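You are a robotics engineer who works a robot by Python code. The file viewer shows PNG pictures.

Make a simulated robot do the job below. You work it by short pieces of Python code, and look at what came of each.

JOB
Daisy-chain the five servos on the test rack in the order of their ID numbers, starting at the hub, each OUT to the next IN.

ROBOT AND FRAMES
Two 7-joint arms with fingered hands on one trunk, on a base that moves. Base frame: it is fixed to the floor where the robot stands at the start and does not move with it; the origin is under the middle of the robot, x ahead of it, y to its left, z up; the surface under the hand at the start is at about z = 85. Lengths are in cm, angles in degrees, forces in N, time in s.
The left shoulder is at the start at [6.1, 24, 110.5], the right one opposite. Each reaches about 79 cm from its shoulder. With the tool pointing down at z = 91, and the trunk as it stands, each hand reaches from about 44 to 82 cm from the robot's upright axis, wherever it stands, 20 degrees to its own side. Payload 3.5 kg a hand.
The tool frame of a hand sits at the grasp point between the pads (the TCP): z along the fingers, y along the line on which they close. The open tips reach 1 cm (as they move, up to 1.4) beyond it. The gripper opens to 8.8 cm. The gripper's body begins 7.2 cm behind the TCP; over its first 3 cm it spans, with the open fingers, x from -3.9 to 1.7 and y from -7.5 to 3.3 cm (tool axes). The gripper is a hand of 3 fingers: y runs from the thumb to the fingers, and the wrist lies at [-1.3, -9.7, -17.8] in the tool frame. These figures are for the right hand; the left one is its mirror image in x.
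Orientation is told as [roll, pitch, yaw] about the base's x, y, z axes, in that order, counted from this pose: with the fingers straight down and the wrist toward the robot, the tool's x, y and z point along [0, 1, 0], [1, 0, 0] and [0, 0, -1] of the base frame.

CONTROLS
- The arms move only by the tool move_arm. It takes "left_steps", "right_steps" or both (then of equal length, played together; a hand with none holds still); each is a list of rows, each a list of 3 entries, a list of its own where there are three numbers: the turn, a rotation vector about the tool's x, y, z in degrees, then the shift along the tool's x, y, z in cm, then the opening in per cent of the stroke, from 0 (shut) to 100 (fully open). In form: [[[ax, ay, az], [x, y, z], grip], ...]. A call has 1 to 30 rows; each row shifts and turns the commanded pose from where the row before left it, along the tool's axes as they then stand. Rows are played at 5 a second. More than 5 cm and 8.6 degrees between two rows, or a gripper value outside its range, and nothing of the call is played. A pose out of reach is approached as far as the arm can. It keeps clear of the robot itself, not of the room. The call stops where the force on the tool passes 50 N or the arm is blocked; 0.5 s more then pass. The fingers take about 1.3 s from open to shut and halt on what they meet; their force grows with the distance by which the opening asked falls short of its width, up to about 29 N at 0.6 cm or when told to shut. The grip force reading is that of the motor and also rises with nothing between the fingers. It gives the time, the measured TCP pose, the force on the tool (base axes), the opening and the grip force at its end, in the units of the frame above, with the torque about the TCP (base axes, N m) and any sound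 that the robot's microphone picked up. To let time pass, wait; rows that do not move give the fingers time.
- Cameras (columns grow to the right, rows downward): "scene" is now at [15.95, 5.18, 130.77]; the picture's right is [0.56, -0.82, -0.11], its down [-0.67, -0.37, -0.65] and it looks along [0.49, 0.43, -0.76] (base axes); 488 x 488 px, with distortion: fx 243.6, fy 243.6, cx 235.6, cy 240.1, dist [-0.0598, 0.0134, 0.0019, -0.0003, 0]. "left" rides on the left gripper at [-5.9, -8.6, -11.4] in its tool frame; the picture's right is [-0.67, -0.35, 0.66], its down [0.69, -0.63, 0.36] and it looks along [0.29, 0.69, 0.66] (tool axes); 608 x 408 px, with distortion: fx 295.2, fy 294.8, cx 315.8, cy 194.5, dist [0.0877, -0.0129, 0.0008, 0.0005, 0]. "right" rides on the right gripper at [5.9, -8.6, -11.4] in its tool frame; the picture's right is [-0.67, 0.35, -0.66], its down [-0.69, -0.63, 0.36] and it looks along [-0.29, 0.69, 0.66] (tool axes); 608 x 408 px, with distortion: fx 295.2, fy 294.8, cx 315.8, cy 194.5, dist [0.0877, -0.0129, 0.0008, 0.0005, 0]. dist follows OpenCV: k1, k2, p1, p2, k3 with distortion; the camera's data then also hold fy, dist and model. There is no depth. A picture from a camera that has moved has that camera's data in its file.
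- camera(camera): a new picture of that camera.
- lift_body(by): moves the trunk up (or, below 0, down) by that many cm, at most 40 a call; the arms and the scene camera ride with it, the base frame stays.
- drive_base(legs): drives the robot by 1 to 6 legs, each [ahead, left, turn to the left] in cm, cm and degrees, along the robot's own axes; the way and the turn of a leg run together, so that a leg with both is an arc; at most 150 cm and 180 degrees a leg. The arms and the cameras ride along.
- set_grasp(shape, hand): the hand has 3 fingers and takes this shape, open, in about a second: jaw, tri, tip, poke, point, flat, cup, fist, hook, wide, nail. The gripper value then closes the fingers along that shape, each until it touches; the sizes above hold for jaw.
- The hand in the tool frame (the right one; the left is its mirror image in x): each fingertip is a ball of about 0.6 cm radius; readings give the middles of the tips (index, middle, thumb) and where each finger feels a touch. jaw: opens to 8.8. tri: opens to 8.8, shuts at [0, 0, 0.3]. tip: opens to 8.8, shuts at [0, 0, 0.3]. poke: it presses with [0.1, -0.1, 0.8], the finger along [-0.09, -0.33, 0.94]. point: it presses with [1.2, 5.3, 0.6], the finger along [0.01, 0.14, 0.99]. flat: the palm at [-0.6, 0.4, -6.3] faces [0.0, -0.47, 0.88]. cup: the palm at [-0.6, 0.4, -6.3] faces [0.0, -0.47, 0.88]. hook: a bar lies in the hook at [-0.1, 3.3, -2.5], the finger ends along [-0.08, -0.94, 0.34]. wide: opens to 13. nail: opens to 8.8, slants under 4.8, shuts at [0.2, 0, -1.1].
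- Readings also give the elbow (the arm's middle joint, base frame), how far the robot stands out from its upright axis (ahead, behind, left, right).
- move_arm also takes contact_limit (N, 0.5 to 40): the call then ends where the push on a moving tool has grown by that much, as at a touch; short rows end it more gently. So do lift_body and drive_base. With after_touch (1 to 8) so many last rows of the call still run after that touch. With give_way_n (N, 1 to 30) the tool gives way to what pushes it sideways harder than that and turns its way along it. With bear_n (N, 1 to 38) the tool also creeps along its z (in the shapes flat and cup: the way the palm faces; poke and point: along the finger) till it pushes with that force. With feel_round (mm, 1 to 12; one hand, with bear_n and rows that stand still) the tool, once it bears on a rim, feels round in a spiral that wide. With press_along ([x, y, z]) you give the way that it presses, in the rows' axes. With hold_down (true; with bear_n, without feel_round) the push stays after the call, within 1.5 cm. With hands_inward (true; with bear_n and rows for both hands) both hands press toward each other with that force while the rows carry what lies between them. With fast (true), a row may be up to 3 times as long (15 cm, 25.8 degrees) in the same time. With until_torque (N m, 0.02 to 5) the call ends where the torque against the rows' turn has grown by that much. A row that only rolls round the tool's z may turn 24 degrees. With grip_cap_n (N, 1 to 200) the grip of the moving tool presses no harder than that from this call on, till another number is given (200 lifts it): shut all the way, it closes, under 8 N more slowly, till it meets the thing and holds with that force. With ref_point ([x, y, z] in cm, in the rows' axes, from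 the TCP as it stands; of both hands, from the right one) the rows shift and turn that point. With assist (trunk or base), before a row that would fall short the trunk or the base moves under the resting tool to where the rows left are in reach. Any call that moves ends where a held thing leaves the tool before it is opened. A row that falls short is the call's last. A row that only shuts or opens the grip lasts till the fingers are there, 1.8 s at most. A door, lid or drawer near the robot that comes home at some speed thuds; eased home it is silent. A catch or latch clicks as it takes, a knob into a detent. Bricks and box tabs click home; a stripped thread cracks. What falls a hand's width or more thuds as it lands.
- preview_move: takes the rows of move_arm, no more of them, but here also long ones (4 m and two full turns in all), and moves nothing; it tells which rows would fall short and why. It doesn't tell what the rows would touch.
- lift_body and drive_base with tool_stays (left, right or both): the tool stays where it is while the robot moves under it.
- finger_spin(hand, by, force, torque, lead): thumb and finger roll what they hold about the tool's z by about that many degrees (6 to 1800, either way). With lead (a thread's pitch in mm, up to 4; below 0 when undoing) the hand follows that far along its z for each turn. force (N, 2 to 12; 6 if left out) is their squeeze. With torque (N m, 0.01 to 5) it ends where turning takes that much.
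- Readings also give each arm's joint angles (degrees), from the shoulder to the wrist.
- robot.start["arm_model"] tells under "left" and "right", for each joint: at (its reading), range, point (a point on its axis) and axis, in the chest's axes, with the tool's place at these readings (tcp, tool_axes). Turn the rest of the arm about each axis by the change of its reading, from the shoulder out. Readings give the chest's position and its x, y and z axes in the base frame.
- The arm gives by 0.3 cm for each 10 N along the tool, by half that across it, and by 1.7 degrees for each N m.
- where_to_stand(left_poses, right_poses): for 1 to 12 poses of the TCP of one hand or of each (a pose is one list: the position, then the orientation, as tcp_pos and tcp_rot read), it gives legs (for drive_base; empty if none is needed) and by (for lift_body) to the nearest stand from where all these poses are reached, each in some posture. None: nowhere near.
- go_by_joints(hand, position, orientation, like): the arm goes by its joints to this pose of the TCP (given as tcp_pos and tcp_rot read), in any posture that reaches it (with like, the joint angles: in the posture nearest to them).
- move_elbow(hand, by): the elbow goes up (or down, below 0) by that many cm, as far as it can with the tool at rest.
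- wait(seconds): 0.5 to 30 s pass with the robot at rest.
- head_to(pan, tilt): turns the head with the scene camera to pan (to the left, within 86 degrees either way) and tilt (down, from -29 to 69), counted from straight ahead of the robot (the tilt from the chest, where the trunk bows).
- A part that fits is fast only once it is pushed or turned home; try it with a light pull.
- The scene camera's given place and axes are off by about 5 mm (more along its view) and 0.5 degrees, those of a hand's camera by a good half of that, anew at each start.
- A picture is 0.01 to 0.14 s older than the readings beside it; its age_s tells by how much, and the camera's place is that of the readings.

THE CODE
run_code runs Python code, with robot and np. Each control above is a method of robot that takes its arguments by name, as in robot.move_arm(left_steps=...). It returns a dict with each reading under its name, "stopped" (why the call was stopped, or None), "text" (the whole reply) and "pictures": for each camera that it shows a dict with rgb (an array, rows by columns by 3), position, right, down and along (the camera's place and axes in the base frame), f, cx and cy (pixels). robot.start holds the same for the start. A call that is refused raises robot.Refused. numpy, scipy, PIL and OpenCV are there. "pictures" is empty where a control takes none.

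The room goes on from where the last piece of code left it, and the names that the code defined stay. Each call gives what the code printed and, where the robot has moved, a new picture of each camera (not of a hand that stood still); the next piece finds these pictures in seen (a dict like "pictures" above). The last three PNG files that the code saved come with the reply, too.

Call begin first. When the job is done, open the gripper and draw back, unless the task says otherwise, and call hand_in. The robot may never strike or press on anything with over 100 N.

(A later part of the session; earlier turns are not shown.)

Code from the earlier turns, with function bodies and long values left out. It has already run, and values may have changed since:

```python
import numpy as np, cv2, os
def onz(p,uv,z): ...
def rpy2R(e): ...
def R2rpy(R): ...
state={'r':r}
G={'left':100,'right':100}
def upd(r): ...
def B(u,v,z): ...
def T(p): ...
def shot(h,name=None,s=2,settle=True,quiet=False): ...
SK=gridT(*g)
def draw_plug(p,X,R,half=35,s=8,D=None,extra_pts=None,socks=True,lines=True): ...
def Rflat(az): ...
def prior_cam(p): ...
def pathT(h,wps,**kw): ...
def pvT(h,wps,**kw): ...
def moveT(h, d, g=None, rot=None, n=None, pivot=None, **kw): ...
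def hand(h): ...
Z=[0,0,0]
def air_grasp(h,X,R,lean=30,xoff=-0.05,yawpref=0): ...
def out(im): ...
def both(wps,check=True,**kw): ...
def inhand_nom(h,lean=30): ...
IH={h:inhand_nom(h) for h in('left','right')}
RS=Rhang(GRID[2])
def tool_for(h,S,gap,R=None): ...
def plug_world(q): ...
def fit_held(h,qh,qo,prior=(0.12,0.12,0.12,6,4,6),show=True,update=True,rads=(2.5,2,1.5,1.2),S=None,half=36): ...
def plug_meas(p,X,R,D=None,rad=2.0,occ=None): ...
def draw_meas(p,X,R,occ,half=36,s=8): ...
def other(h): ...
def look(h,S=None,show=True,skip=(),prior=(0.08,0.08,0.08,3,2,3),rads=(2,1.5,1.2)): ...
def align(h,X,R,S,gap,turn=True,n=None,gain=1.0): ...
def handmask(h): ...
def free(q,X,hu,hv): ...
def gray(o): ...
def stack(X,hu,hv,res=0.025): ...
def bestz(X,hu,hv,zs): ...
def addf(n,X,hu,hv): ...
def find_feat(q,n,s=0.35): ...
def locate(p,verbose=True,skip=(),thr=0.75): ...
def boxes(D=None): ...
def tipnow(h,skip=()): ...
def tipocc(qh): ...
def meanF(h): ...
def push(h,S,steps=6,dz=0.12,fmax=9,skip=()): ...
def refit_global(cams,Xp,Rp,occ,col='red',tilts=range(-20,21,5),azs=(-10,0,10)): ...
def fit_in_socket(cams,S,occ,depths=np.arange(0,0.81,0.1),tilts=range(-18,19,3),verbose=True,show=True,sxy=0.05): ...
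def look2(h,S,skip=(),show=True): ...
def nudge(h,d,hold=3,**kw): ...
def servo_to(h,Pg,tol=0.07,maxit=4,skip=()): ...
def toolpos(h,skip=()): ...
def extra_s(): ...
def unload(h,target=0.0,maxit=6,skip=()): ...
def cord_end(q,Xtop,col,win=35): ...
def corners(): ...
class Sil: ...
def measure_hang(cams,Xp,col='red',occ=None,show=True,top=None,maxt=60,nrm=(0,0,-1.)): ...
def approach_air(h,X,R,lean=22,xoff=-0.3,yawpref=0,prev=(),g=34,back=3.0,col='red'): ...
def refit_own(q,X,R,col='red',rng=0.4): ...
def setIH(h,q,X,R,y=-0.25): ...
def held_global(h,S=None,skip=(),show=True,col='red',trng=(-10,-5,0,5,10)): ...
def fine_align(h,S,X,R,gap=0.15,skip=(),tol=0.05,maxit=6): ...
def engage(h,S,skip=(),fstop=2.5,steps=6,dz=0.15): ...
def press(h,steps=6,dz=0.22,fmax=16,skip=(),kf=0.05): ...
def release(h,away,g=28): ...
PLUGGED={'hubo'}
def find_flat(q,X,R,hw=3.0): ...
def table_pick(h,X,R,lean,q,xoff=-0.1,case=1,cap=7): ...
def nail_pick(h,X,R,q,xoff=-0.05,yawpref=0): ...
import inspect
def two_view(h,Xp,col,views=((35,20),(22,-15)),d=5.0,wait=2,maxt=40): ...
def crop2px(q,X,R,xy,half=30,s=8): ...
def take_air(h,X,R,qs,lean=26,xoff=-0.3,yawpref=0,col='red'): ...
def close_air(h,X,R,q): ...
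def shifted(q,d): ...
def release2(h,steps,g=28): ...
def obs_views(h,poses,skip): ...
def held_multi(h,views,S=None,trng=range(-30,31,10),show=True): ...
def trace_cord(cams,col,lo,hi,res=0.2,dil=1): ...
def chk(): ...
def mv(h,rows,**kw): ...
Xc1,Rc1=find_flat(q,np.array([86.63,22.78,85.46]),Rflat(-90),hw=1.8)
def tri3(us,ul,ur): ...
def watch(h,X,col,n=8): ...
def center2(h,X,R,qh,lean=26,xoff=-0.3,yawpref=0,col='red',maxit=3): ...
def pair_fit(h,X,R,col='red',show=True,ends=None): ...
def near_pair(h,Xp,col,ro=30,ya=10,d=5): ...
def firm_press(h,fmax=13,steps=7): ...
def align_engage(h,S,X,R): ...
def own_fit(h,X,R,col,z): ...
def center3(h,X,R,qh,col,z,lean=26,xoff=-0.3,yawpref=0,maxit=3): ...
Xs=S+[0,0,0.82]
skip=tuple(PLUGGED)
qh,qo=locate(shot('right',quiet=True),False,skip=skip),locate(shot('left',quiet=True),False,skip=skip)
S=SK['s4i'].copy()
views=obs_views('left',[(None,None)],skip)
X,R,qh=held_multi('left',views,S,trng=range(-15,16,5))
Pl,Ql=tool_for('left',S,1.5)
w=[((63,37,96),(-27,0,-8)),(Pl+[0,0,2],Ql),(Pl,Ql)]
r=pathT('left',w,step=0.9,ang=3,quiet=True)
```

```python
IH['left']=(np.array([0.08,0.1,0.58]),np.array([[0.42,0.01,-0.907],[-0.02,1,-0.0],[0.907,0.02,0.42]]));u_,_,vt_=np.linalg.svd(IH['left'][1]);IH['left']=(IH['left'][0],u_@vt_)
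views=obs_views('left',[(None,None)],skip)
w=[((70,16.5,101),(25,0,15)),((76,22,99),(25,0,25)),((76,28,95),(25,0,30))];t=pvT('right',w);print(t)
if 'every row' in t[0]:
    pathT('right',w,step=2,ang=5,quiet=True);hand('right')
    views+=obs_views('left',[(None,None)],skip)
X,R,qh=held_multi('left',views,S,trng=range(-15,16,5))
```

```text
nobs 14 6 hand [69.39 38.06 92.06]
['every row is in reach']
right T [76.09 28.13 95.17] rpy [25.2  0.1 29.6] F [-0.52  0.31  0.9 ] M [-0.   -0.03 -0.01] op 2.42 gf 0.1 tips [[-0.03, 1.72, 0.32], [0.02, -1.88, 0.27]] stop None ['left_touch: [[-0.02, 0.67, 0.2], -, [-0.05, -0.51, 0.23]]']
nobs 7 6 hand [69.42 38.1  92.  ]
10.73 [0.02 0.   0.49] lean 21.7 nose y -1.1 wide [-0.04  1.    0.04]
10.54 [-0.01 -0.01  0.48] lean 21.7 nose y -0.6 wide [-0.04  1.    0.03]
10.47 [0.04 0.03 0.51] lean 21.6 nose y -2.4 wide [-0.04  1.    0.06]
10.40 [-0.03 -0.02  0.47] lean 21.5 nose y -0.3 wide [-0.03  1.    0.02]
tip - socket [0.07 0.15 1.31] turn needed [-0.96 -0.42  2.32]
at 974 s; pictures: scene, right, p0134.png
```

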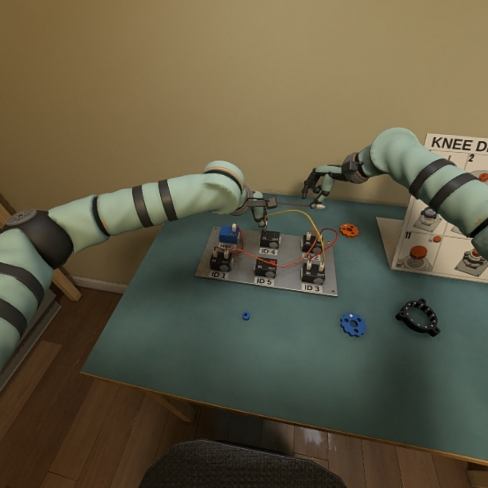

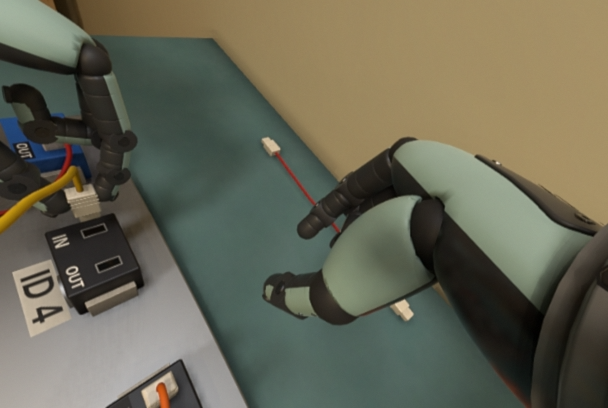

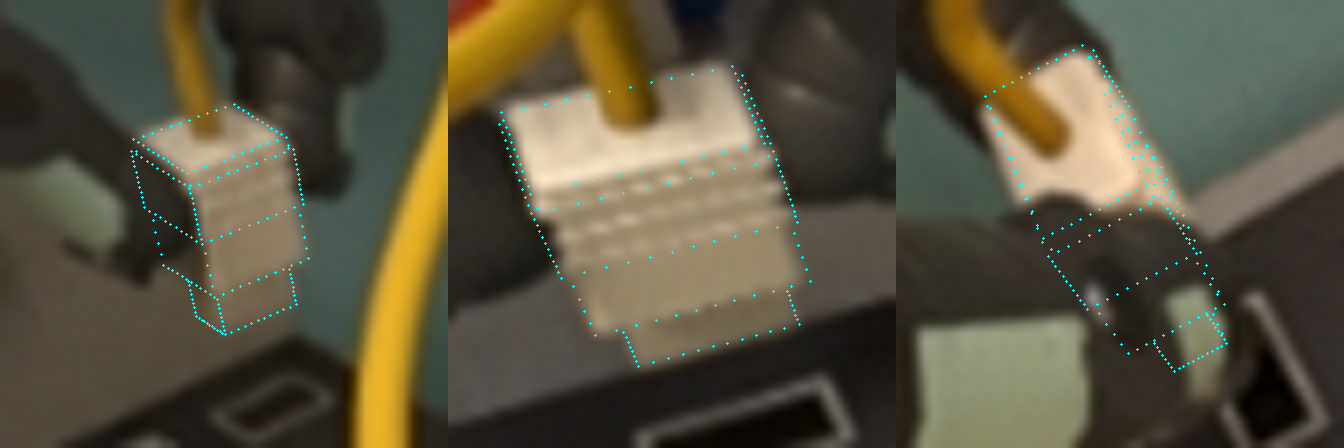

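```python
X,R=align_engage('left',S,X,R)
```

```text
sockets seen 5 6
plug [69.32 37.8  90.67] nose [-0.   -0.02 -1.  ] wide [ 1.   -0.03 -0.  ] n [44, 11] medres 0.19 sd [0.01 0.01 0.02 0.44 0.49 1.16] 
in hand [-0.01  0.    0.5 ] lean 20.6 nose y -1.0
tip - socket [-0.03 -0.04  0.44] turn needed [ 0.9  -0.17  0.57]
nudge [ 0.    0.   -0.15] F [-0.08  0.24  0.04] gf 6.9 op 1.05 touch [[-0.06, 0.77, 0.21], None, [-0.12, -0.55, 0.17]] []
nudge [ 0.    0.04 -0.15] F [ 0.1  -0.11  0.  ] gf 6.6 op 1.0 touch [[-0.09, 0.61, 0.29], None, [-0.11, -0.59, 0.28]] []
nudge [ 0.05  0.07 -0.15] F [-0.09  0.2   0.4 ] gf 6.7 op 1.0 touch [[-0.11, 0.62, 0.26], None, [-0.17, -0.6, 0.34]] []
nudge [-0.   -0.   -0.15] F [-0.38  0.37  1.81] gf 6.5 op 1.0 touch [[-0.11, 0.58, 0.24], None, [-0.08, -0.6, 0.26]] []
nudge [-0.03 -0.   -0.15] F [0.48 0.28 2.44] gf 6.9 op 0.85 touch [[0.0, 0.7, 0.27], None, [-0.09, -0.47, 0.19]] []
nudge [ 0.    0.   -0.15] F [0.23 0.65 4.84] gf 7.4 op 0.85 touch [[-0.02, 0.66, 0.29], None, [-0.04, -0.49, 0.18]] []
rigid tip [-0.02  0.1  -0.22] [0.46 0.49 4.76]
plug [69.33 37.88 90.11] nose [ 0.02 -0.02 -1.  ] wide [ 1.   -0.02  0.03] n [39, 11] medres 0.15 sd [0.01 0.02 0.02 0.65 0.46 1.47] 
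in hand [-0.1  -0.01  0.42] lean 20.5 nose y 0.6
tip - socket [ 0.02  0.03 -0.11] turn needed [1.08 1.43 0.22]
at 986 s; pictures: scene, left, p0135.png
```

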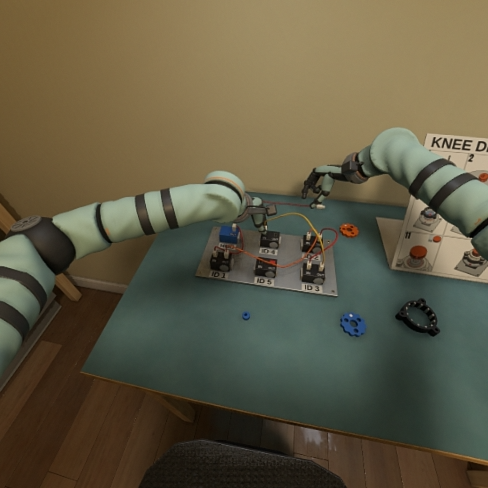

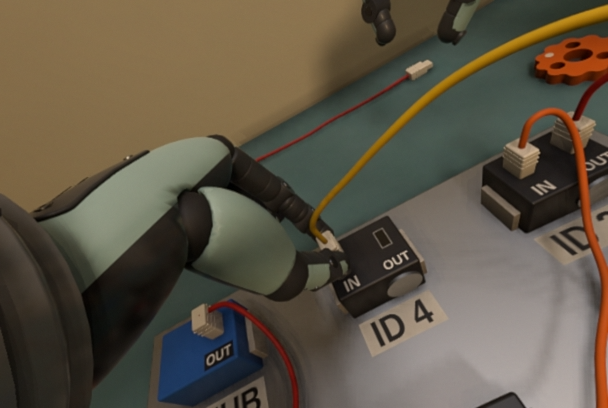

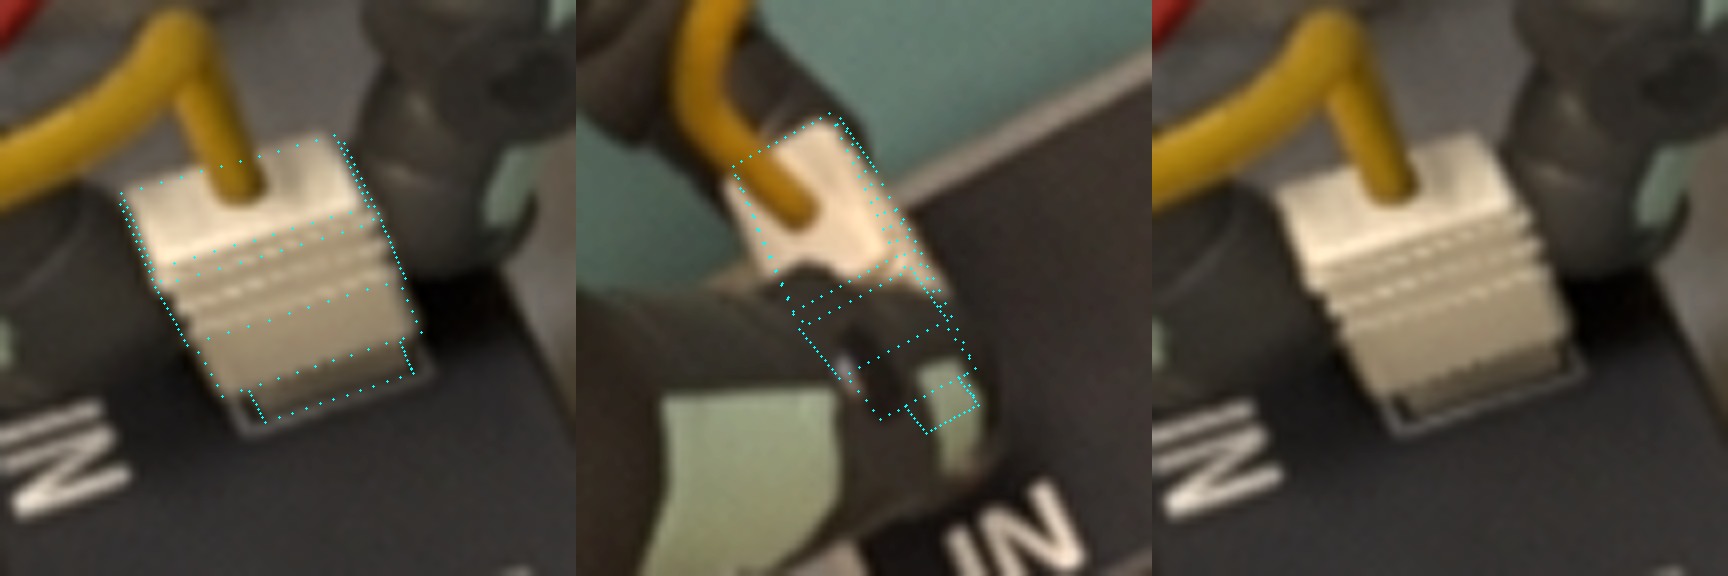

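```python
nudge('left',[0,-0.08,0])
sn=firm_press('left')
qh,qo=locate(shot('left',quiet=True),False,skip=skip),locate(shot('right',quiet=True),False,skip=skip)
Xs=S+[0,0,0.82];out(np.hstack([draw_plug(q,Xs,RS,half=36) for q in(qo,qh)]+[draw_plug(qo,Xs,RS,half=36,lines=False)]))
```

```text
nudge [ 0.   -0.08  0.  ] F [0.14 0.57 4.03] gf 6.8 op 0.83 touch [[-0.15, 0.63, 0.29], None, [-0.1, -0.48, 0.23]] []
[-0.25  0.4   3.62] 12.3 [[-0.26, 0.67, 0.24], None, [-0.09, -0.63, 0.2]]
[-0.41  0.38  4.06] 15.9 [[-0.07, 0.67, 0.31], None, [-0.04, -0.56, 0.13]]
nudge [ 0.    0.02 -0.22] F [0.52 1.13 6.5 ] gf 15.8 op 0.75 touch [[-0.09, 0.66, 0.27], None, [-0.05, -0.5, 0.09]] []
   moved [-0.02 -0.01 -0.12] F [0.43 0.79 6.65] []
nudge [ 0.    0.04 -0.22] F [0.63 0.44 7.98] gf 15.8 op 0.73 touch [[-0.15, 0.73, 0.33], None, [-0.09, -0.5, 0.22]] []
   moved [-0.04 -0.   -0.18] F [0.55 0.55 7.94] []
nudge [ 0.03  0.03 -0.22] F [-0.21  0.22  8.64] gf 16.4 op 0.73 touch [[-0.08, 0.74, 0.3], None, [-0.09, -0.57, 0.11]] ['heard: snap']
   moved [ 0.02  0.   -0.42] F [-0.14  0.26  7.59] []
nudge [-0.    0.   -0.22] F [-0.21 -0.13  7.03] gf 16.2 op 0.73 touch [[-0.17, 0.64, 0.26], None, [-0.1, -0.54, 0.2]] []
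   moved [ 0.02 -0.02 -0.56] F [-0.26 -0.18  7.12] []
nudge [-0.   -0.   -0.22] F [ 1.31 -0.49  9.8 ] gf 16.2 op 0.74 touch [[0.04, 0.7, 0.26], None, [0.03, -0.47, 0.16]] []
   moved [-0.01 -0.   -0.61] F [ 1.15 -0.81  9.58] []
snapped True
at 998 s; pictures: scene, left, p0136.png
```

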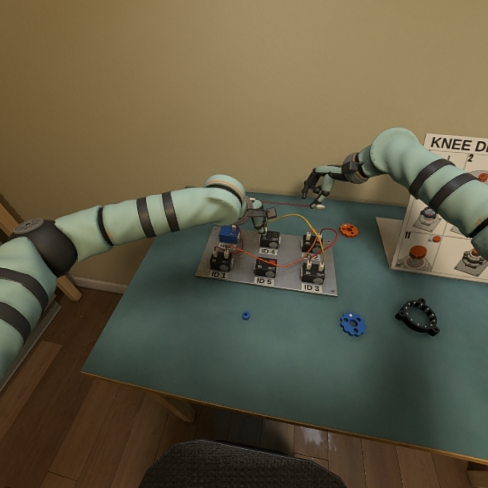

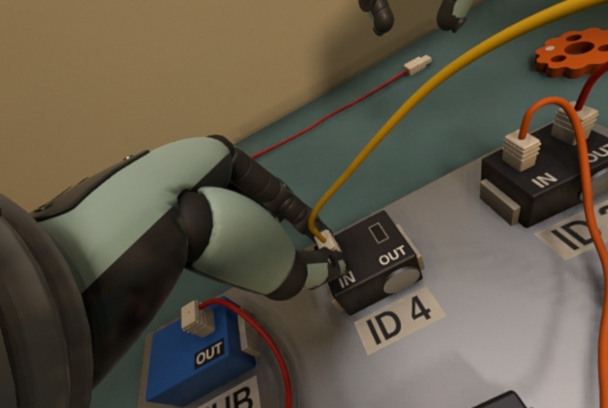

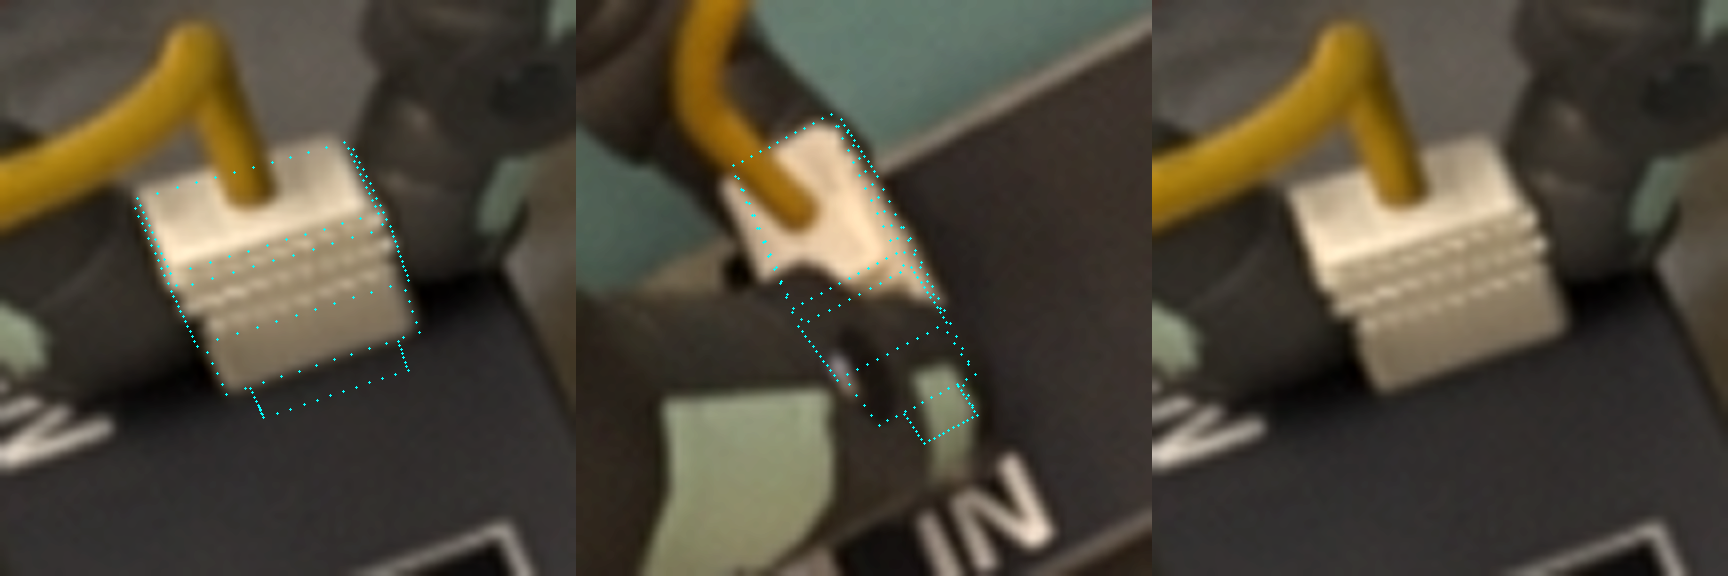

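```python
nudge('left',[0.04,-0.03,-0.12]);print(meanF('left'))
release2('left',[[0,1.2,1.6],[0,2.0,4.5]])
PLUGGED.add('s4i');skip=tuple(PLUGGED)
w=[((64,48,102),(-25,0,-20))];pathT('left',w,step=2.5,ang=6,quiet=True)
ql,qr=locate(shot('left',quiet=True),skip=skip),locate(shot('right',quiet=True),skip=skip)
X,R,x=fit_in_socket([qr,ql],S,tipocc(qr),tilts=range(-6,7,3))
```

```text
nudge [ 0.04 -0.03 -0.12] F [-0.41 -0.12 11.32] gf 15.9 op 0.74 touch [[-0.09, 0.6, 0.25], None, [0.04, -0.64, 0.32]] []
[-0.41 -0.12 11.32]
nudge [-0.01 -0.    0.47] F [-0.29  0.16  5.48] gf 16.1 op 0.71 touch [[-0.09, 0.66, 0.37], None, [0.06, -0.53, 0.22]] []
[]
[-0.9, -0.7, -0.4] [] None
[0.4, 0.0, 0.3] [] None
left T [69.25 41.18 95.59] rpy [-21.7  -0.8   1.5] F [ 0.37 -0.15  0.3 ] M [-0.   -0.01 -0.01] op 2.37 gf 0.1 tips [[0.09, 1.83, 0.29], [0.06, -1.95, 0.33]] stop None []
located 474 12 rms 0.06 d [0.08 0.   0.02] [-0.12  0.1  -0.03]
located 475 6 rms 0.06 d [ 0.03  0.01 -0.06] [0.01 0.09 0.  ]
in socket: off [0.02 0.03] depth 0.69 tilt u,v,yaw [ 2.31  0.49 -2.8 ] top [ 0.03 -0.04  1.64] score 15.9
at 1009 s; pictures: scene, left, p0137.png
```

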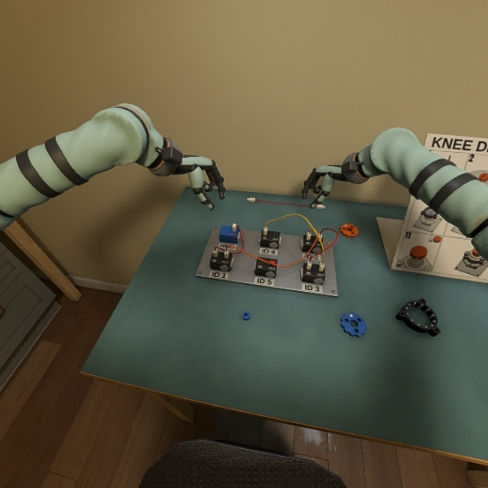

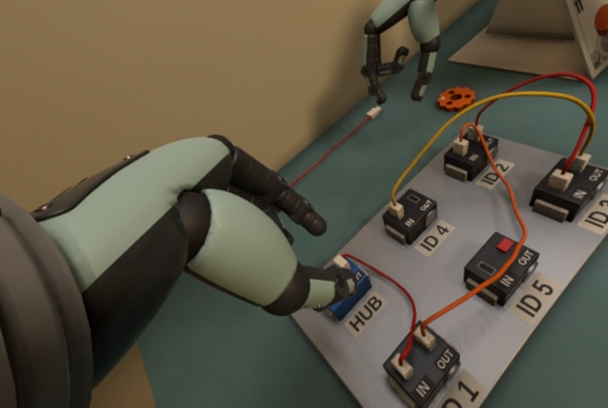

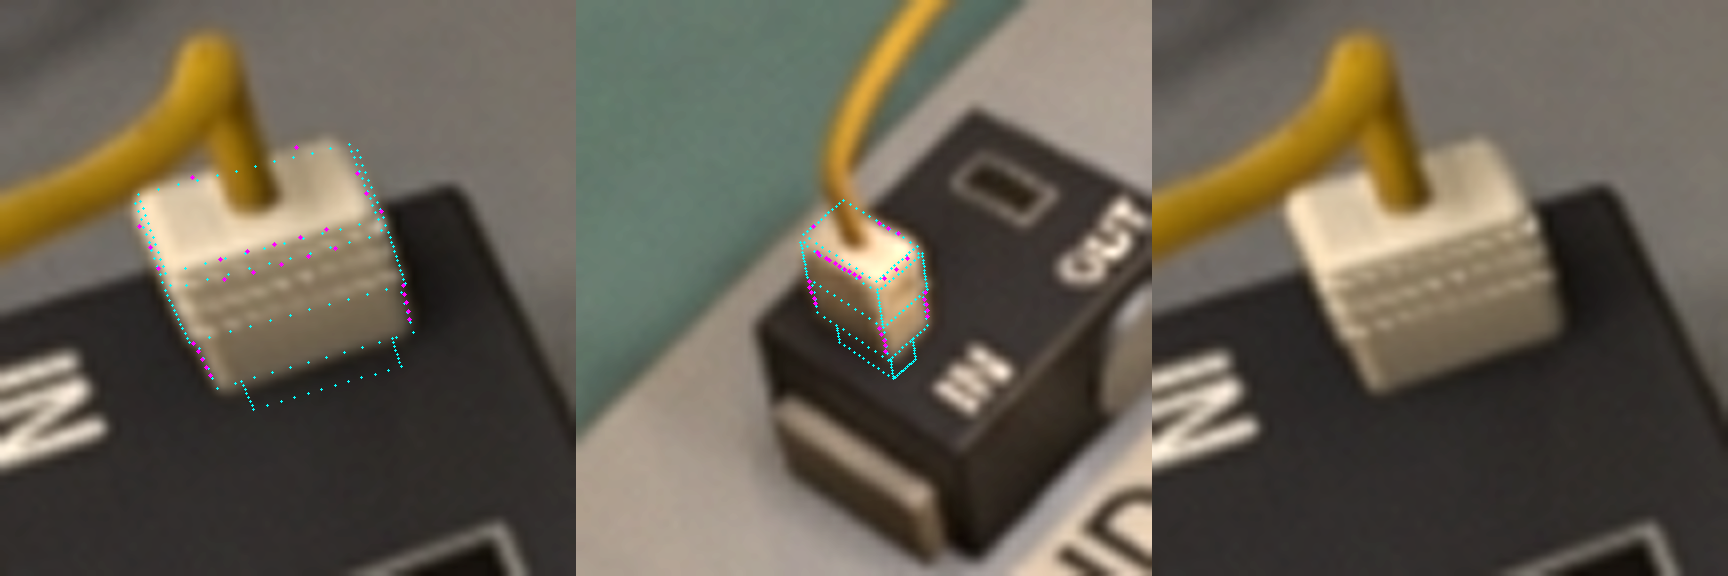

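```python
for h,Pq,ya in [('right',(86.64,22.85,84.5),0),('left',(86.95,43.27,84.5),0)]:
    for pit in (0,-4,-8):
        best=None
        for du in np.arange(0,-6.1,-0.5):
            t=pvT(h,[((78,Pq[1],97),(0,pit,ya)),((Pq[0]+du,Pq[1],89),(0,pit,ya)),((Pq[0]+du,Pq[1],Pq[2]),(0,pit,ya))])
            if 'every row' in t[0]: best=du;break
        print(h,'pitch',pit,'short by',best, 'tool z',rpy2R((0,pit,0))[:,2])
print(robot.where_to_stand(right_poses=[list(B(86.64,22.85,84.5))+[0,0,21.5]])['text'])
print(robot.where_to_stand(left_poses=[list(B(86.95,43.27,84.5))+[0,0,21.5]])['text'])
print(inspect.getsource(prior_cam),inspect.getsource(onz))
print(state['r']['stands out'],state['r']['robot x, y, heading'])
for uv in[(215,38),(245,85),(300,150),(345,195)]: print(T(onz(qr,uv,85.08)))
```

```text
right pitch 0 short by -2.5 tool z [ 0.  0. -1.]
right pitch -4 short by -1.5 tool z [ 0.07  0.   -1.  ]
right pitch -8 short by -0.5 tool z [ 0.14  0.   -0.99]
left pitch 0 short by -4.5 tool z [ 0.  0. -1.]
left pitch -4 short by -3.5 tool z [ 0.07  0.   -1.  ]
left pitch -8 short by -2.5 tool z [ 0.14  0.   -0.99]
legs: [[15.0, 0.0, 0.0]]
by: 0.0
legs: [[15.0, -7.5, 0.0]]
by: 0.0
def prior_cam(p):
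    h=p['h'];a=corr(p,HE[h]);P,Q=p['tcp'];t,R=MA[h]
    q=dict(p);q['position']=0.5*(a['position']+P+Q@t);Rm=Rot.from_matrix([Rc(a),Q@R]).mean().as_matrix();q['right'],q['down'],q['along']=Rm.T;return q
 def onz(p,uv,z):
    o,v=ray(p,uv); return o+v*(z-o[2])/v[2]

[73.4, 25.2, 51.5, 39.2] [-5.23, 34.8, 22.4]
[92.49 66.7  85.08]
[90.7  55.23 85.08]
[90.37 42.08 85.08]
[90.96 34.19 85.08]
at 1009 s; pictures: scene
```

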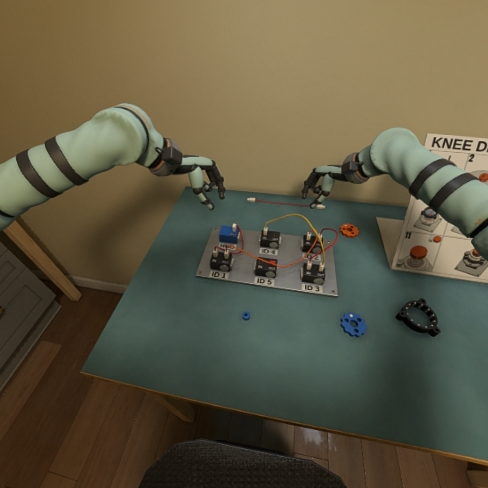

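```python
pathT('right',[((77,24,100),(15,0,15))],step=2,ang=5,quiet=True)
upd(robot.head_to(pan=0,tilt=65));a=shot('scene',quiet=True)
r=upd(robot.lift_body(by=-5,tool_stays='both'));print(r['stopped'],T(np.array(r['chest position'])),r['trunk travel left (down, up)'],r['stands out']);hand('left');hand('right')
b=shot('scene',quiet=True);out(np.hstack([cv2.resize(a['rgb'],None,fx=1.5,fy=1.5),cv2.resize(b['rgb'],None,fx=1.5,fy=1.5)]))
def short(h,Pq,rp):
    for du in np.arange(1.5,-6.1,-0.5):
        t=pvT(h,[((78,Pq[1],97),rp),((Pq[0]+du,Pq[1],89),rp),((Pq[0]+du,Pq[1],Pq[2]),rp)])
        if 'every row' in t[0]: return du
print(short('right',(86.64,22.85,84.5),(0,0,0)))
```

```text
None [ 12.74  34.87 106.5 ] [-14.6, 30.8] [73.0, 25.2, 51.9, 43.2]
left T [ 63.95  47.94 102.21] rpy [-24.7   0.1 -20.1] F [ 0.43 -0.81 -0.1 ] M [0.   0.01 0.03] op 2.37 gf 0.0 tips [[0.09, 1.83, 0.29], [0.06, -1.95, 0.33]] stop None []
right T [ 76.84  24.08 100.1 ] rpy [14.8 -0.3 15.3] F [ 0.43 -0.28  0.3 ] M [-0.   -0.03  0.02] op 2.42 gf 0.0 tips [[-0.03, 1.72, 0.32], [0.02, -1.88, 0.27]] stop None []
0.5
at 1014 s; pictures: scene, right, p0138.png
```

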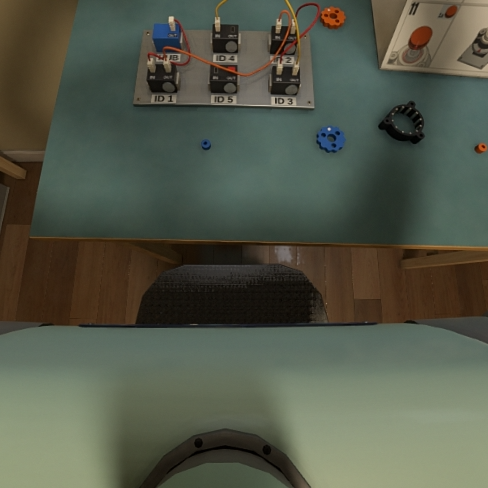

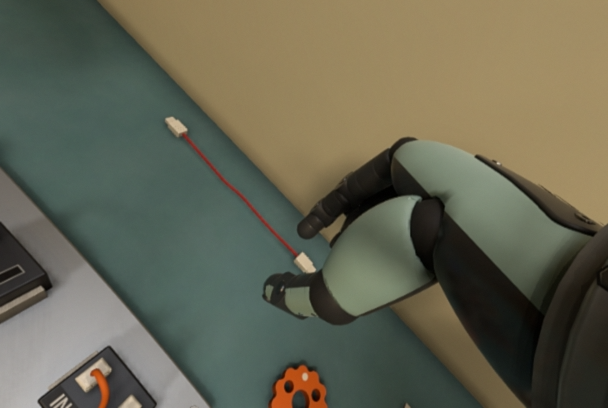

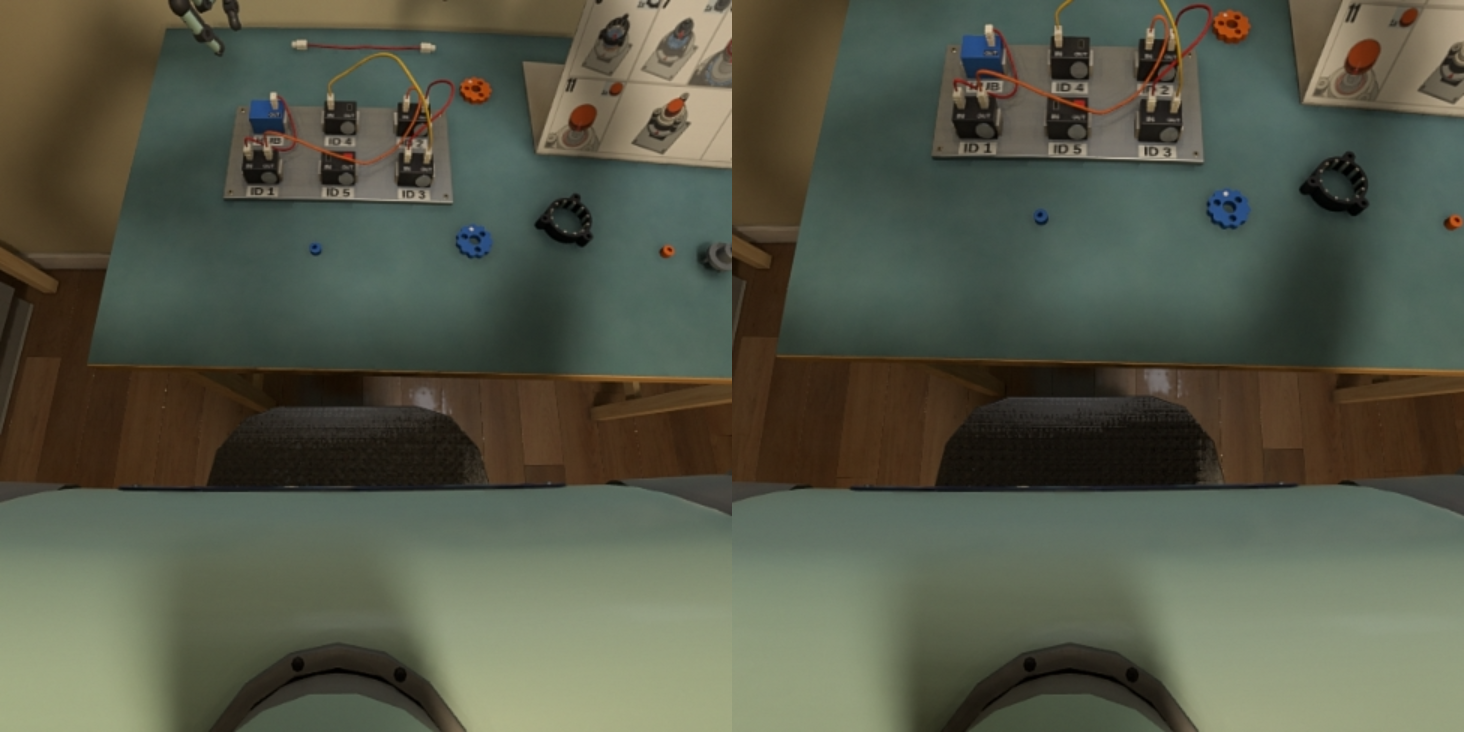

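```python
r=upd(robot.lift_body(by=-2,tool_stays='both'));print(r['stopped'],T(np.array(r['chest position'])))
upd(robot.head_to(pan=0,tilt=35))
q=locate(shot('right',quiet=True),False,skip=skip);im=q['rgb'].astype(int)
for row in(20,60,100,140,180):
    k=np.argmax(im[row,:,0]>im[row,:,1]+5);print(row,k,T(onz(q,(k,row),85.08)))
print(short('right',(86.64,22.85,84.5),(0,0,0)))
upd(robot.set_grasp(shape='nail',hand='right'));G['right']=100;mv('right',[[Z,Z,25]]*2)
w=[((82,20,95),(0,0,0)),((84.5,19.5,90),(0,0,0))];print(pvT('right',w));pathT('right',w,step=2,ang=5,quiet=True);hand('right')
q=locate(shot('right',quiet=True),skip=skip)
X,R=find_flat(q,Xc1,Rflat(-90),hw=1.8);out(draw_plug(q,X,R,half=45))
```

```text
None [ 13.82  34.84 104.11]
20 117 [92.08 60.37 85.08]
60 156 [92.01 53.4  85.08]
100 195 [91.96 46.36 85.08]
140 186 [86.84 41.62 85.08]
180 2 [72.63 43.74 85.08]
1.5
['every row is in reach']
right T [84.52 19.4  89.97] rpy [-0.2  0.   0.1] F [-0.67  0.48  0.3 ] M [-0.01  0.   -0.03] op 2.2 gf 0.2 tips [[0.22, 1.78, -1.08], [0.04, -1.85, -1.08]] stop None []
nothing seen
blob [86.52 22.54]
plug [86.57 22.81 85.46] nose [-0.02 -1.    0.  ] wide [ 1.   -0.02  0.  ] n [52] medres 0.18 sd [0.01 0.01 0.01 0.2  0.2  0.84]
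at 1023 s; pictures: scene, right, p0139.png
```

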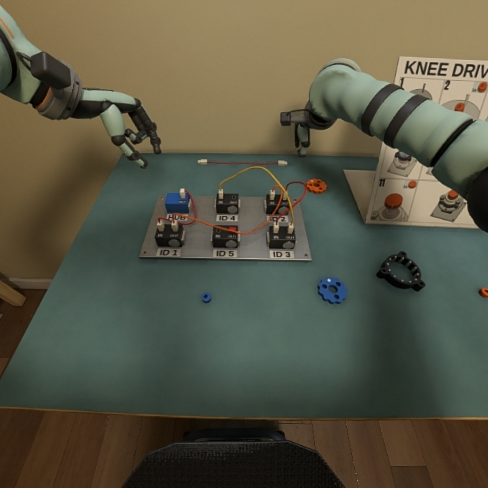

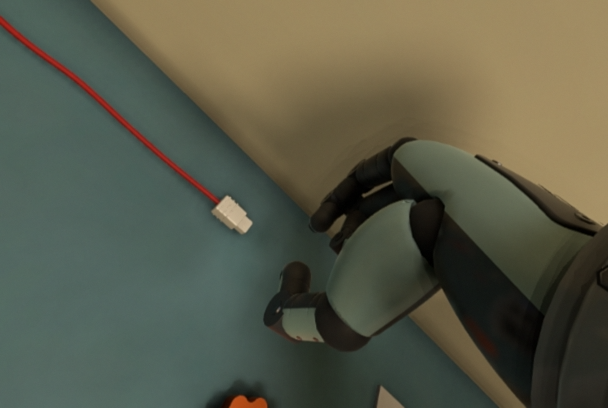

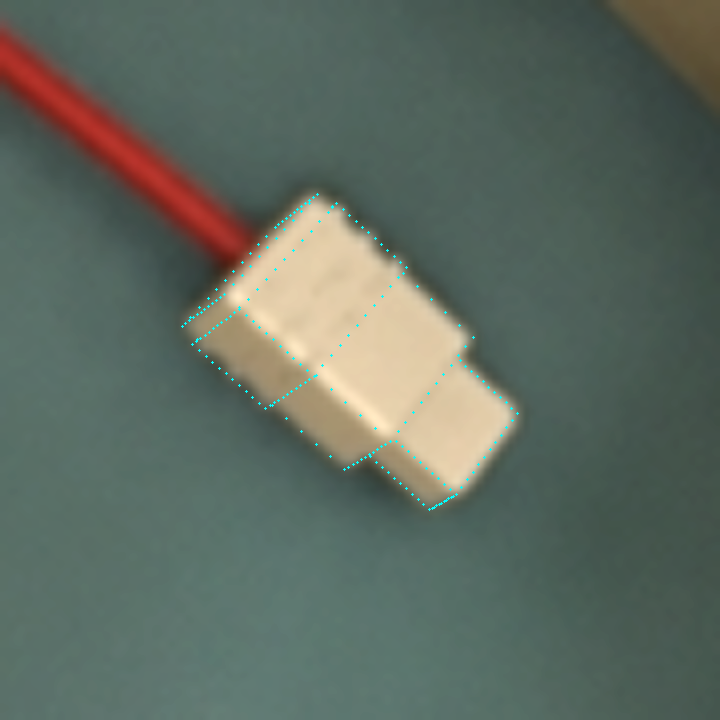

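```python
r=moveT('right',[2.2,3.0,-1.5],n=5,contact_limit=4);hand('right');print(T(r['right_elbow']))
if not r['stopped']:
    q=locate(shot('right',quiet=True),False,skip=skip)
    ok=nail_pick('right',X,R,q);print(ok)
```

```text
right T [86.56 22.42 88.3 ] rpy [-0.1  0.  -0.1] F [ 0.19 -0.61  0.3 ] M [-0.04 -0.03  0.04] op 2.2 gf 0.1 tips [[0.22, 1.78, -1.08], [0.04, -1.85, -1.08]] stop None []
[ 50.06   9.07 106.18]
to go [-0.09 -0.01 -1.24]
plug [86.56 22.83 85.46] nose [-0.03 -1.    0.  ] wide [ 1.   -0.03  0.  ] n [49] medres 0.21 sd [0.01 0.01 0.01 0.2  0.2  0.69] 
to go [ 0.13  0.08 -0.14]
right T [86.57 22.59 84.54] rpy [-0.1  0.1 -1.1] F [-0.98 -0.04  4.6 ] M [ 0.02 -0.02  0.03] op 2.21 gf 0.0 tips [[0.16, 1.57, -1.07], [0.09, -1.77, -1.13]] stop None ['left_mean force: [-0.13, -0.12, 0.09]', 'right_mean force: [0.1, -0.32, 1.39]', 'right_touch: [[0.46, 1.33, -0.57], -, [0.02, -1.46, -0.49]]']
right T [86.69 22.5  84.43] rpy [-0.1  0.2 -1.1] F [1.09 0.86 2.5 ] M [ 0.03 -0.02  0.  ] op 1.05 gf 4.7 tips [[0.31, 0.88, -1.17], [0.17, -1.17, -1.28]] stop None ['left_mean force: [0.01, 0.17, 0.11]', 'right_mean force: [0.71, 0.09, 2.94]', 'right_touch: [[0.42, 0.93, -0.81], -, [0.24, -0.66, -1.26]]']
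right T [86.61 22.66 86.84] rpy [-0.1  0.2 -1.2] F [ 0.46  0.36 -0.1 ] M [ 0.02 -0.04  0.  ] op 0.74 gf 5.4 tips [[0.24, 0.83, -1.01], [0.17, -1.17, -1.28]] stop None ['right_touch: [[0.26, 0.43, -0.93], -, [0.24, -0.73, -1.15]]']
True
at 1035 s; pictures: scene, right
```

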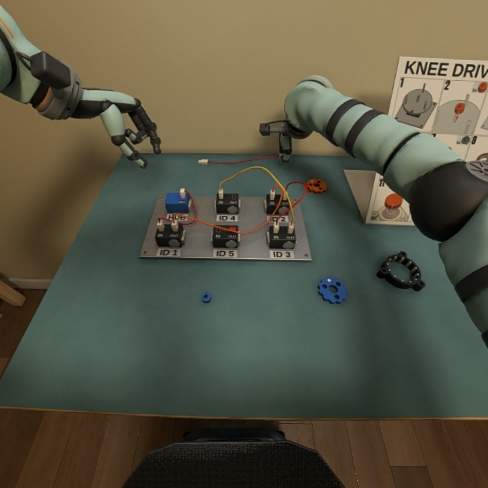

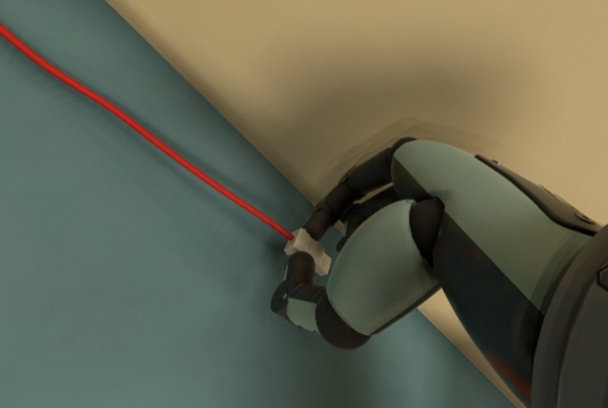

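```python
w=[((85,23.5,92),(4,0,0)),((82.5,26,99),(12,0,0)),((80,30,105),(15,0,0)),((77.5,34,110),(15,0,0)),((74,36,115),(15,0,0)),((68,37,119),(15,0,0))]
t=pvT('right',w);print(t)
pathT('left',[((58,56,106),(-25,0,-20))],step=2.5,ang=6,quiet=True,g=34)
if 'every row' in t[0]:
    r=pathT('right',w,step=1.2,ang=4,quiet=True);hand('right');print([l for l in r['text'].split('\n') if 'heard' in l])
    r=upd(robot.lift_body(by=7,tool_stays='both'));print(r['stopped'],T(np.array(r['chest position'])))
    r=pathT('right',[((60.5,39,120),(15,0,0))],step=1.0,ang=4,quiet=True);hand('right')
    upd(robot.head_to(pan=10,tilt=36));upd(robot.wait(seconds=5))
```

```text
['every row is in reach']
right T [ 67.87  36.97 118.85] rpy [15.   0.1  0. ] F [ 0.34 -0.24  0.3 ] M [-0.01  0.   -0.02] op 0.74 gf 4.9 tips [[0.32, 0.86, -1.13], [0.24, -1.2, -1.1]] stop None ['right_touch: [[0.32, 0.36, -1.09], -, [0.29, -0.91, -1.17]]']
[]
None [ 10.6   34.88 112.15]
right T [ 60.27  39.01 119.99] rpy [15.   0.1 -0.1] F [ 0.01  0.85 -0.2 ] M [-0.01  0.01  0.02] op 0.73 gf 4.8 tips [[0.32, 0.86, -1.13], [0.14, -1.2, -1.11]] stop None ['right_touch: [[0.19, 0.38, -1.02], -, [0.19, -0.78, -1.02]]']
at 1057 s; pictures: scene, right, left
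```

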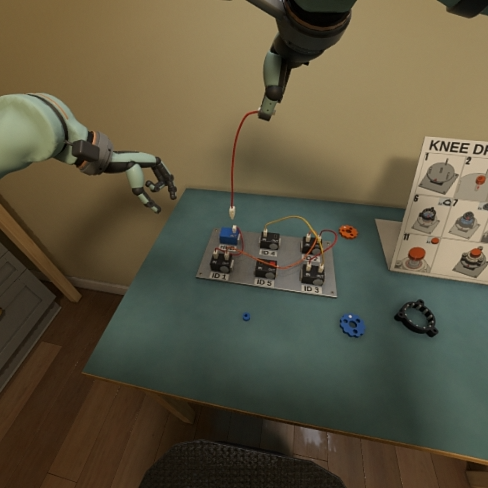

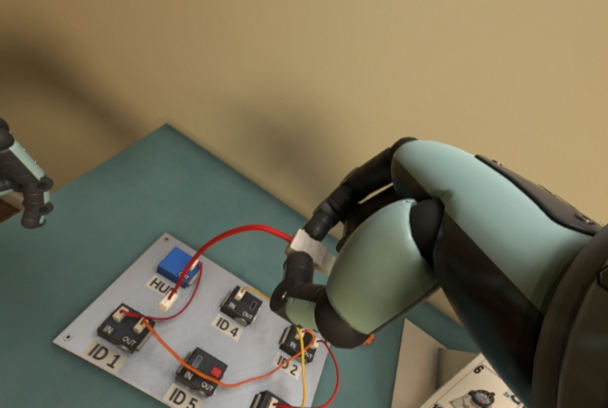

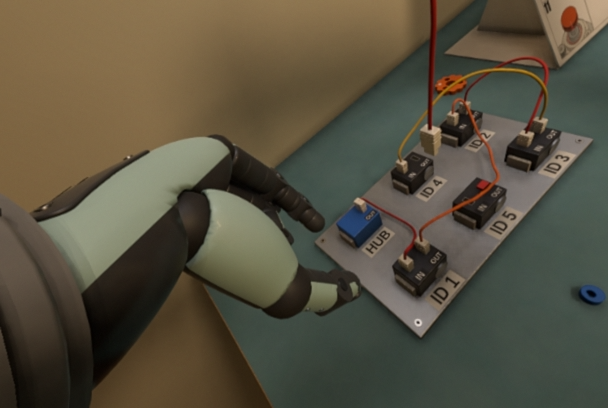

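```python
Xp=tri3((232,213),(430,139),(168,301))
X,R,qs=near_pair('left',Xp,'red',ro=38,ya=25,d=6)
```

```text
[ 60.14  44.32 103.08] [array([ 1.9, -0.3]), array([-0.6,  0.4]), array([-4.3, -0.5])]
located 488 9 rms 0.04 d [ 0.07 -0.05 -0.04] [-0.04  0.02 -0.03]
located 489 8 rms 0.04 d [0.   0.01 0.05] [-0.02 -0.02 -0.  ]
cord end [ 60.2   44.08 103.98] [array([-0.3, -0.2]), array([-0.1,  0.2])]
scores [13.02 12.55 12.51 12.4  10.43 10.26]
plug [ 60.17  44.03 103.05] nose [-0.    0.03 -1.  ] wide [-1.    0.08  0.  ] n [41, 21] medres 0.18 sd [0.01 0.02 0.03 0.56 0.55 1.29] 
az 175.3 tilt 1.7 sil [0.77, 0.32]
at 1061 s; pictures: scene, left, p0141.png
```

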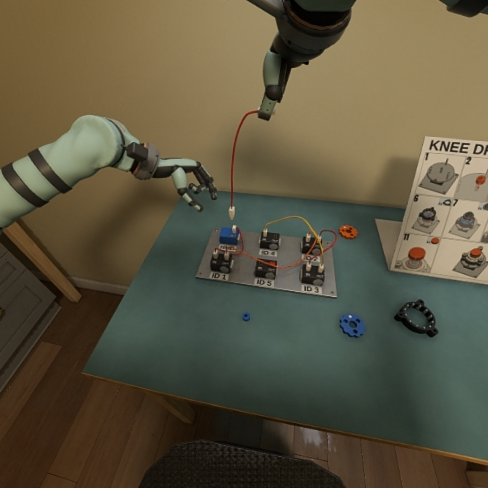

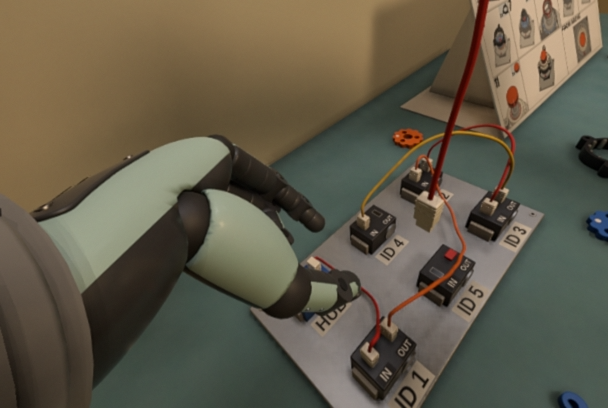

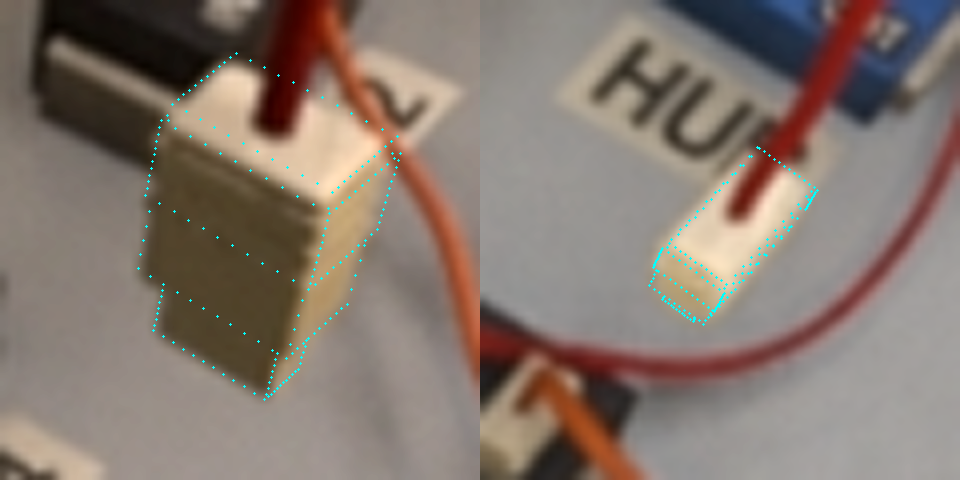

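```python
def go_grasp(h,X,R,col,z0,lean=26):
    Pg,Qg,ap=air_grasp(h,X,R,lean=lean,xoff=-0.3);w=[(Pg-ap*3.5,Qg)];t=pvT(h,w+[(Pg,Qg)]);print(R2rpy(Qg),t)
    if 'every row' not in t[0]: return None
    pathT(h,w,step=1.5,ang=5,quiet=True);upd(robot.wait(seconds=1.5))
    X1,R1,qh,qo=pair_fit(h,X,R,col,show=False);zz=(X1[2]+z0)/2
    X,R,qh=own_fit(h,X1,R1,col,zz);print(X)
    return center3(h,X,R,qh,col,zz,lean=lean)
X,R,qh=go_grasp('left',X,R,'red',103.08)
```

```text
[-24.26   0.18  -4.7 ] ['every row is in reach']
cord end [ 60.23  44.05 103.8 ] [array([-0.8, -0.2]), array([0. , 0.5])] [array([385.  , 213.94]), array([168.25, 298.  ])]
anchor [ 60.23  44.08 102.94] fit [ 60.21  44.04 102.95] score 6.7
[ 60.16  44.05 103.02]
to go [-0.27 -3.39 -0.14] [-0.18  3.18  4.31]
to go [ 0.06  0.01 -0.02] [-0.02 -0.32 -1.72]
plug [ 60.12  44.   103.01] in tool [0.15 0.06 0.6 ] az 178.12242671539667
at 1069 s; pictures: scene, left, p0142.png
```

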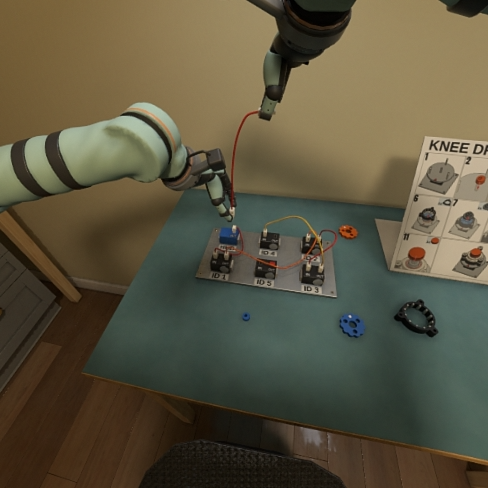

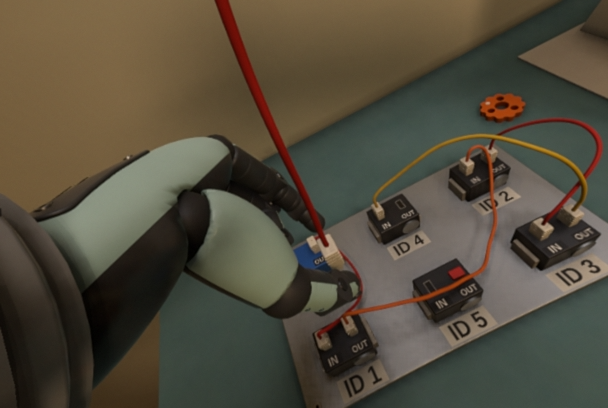

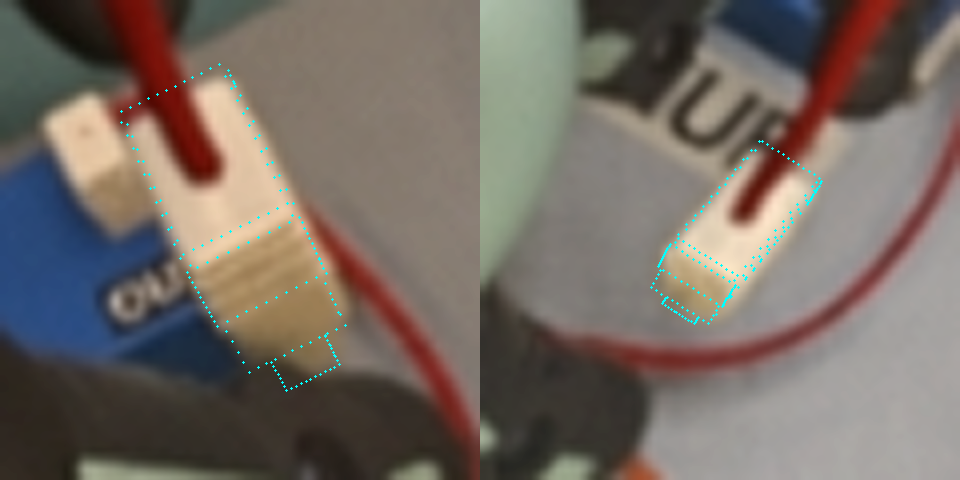

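```python
q=close_air('left',X,R,qh)
t=[a for a in state['r']['left_touch'] if a is not None]
if len(t)==2 and 1.0<abs(t[0][1]-t[1][1])<1.35:
    WS=[(((60.2,47,105.5),(-24,0,-2)),((60.3,37.5,117),(18,0,0))),
        (((60.2,50,111),(-18,0,0)),((60.3,37,111),(25,0,0))),
        (((60.2,49,116),(-7,0,0)),((60.3,37.5,107.5),(34,0,0))),
        (((60,47,119),(0,0,0)),((60,38.5,105.5),(42,0,0)))]
    r=both(WS,step=1.0,ang=4)
```

```text
left T [ 60.09  44.07 103.73] rpy [-24.4   3.5  -0.2] F [ 0.5   0.45 -0.2 ] M [-0.02 -0.02  0.02] op 0.67 gf 6.7 tips [[-0.03, 1.05, 0.41], [-0.02, -1.01, 0.21]] stop None ['left_mean force: [0.1, -0.16, 0.14]', 'left_touch: [[-0.18, 0.61, 0.35], -, [0.01, -0.63, 0.3]]', 'right_mean force: [0.02, -0.07, -0.14]', 'right_touch: [[0.22, 0.54, -1.11], -, [0.23, -0.68, -1.14]]']
touch gap 1.24 y -0.010000000000000009
left [ 60.16  47.28 118.9 ] [-0.1  0.1 -0.2] op 0.68 gf 6.9 elbow [ 38.55  73.17 127.52] [[-0.11, 0.61, 0.43], None, [-0.16, -0.55, 0.32]]
right [ 60.03  38.63 105.44] [42.1  0.1  0.1] op 0.76 gf 5.1 elbow [ 43.65  -2.4  115.88] [[0.26, 0.48, -1.08], None, [0.14, -0.69, -1.08]]
at 1077 s; pictures: scene, right, left, p0143.png
```

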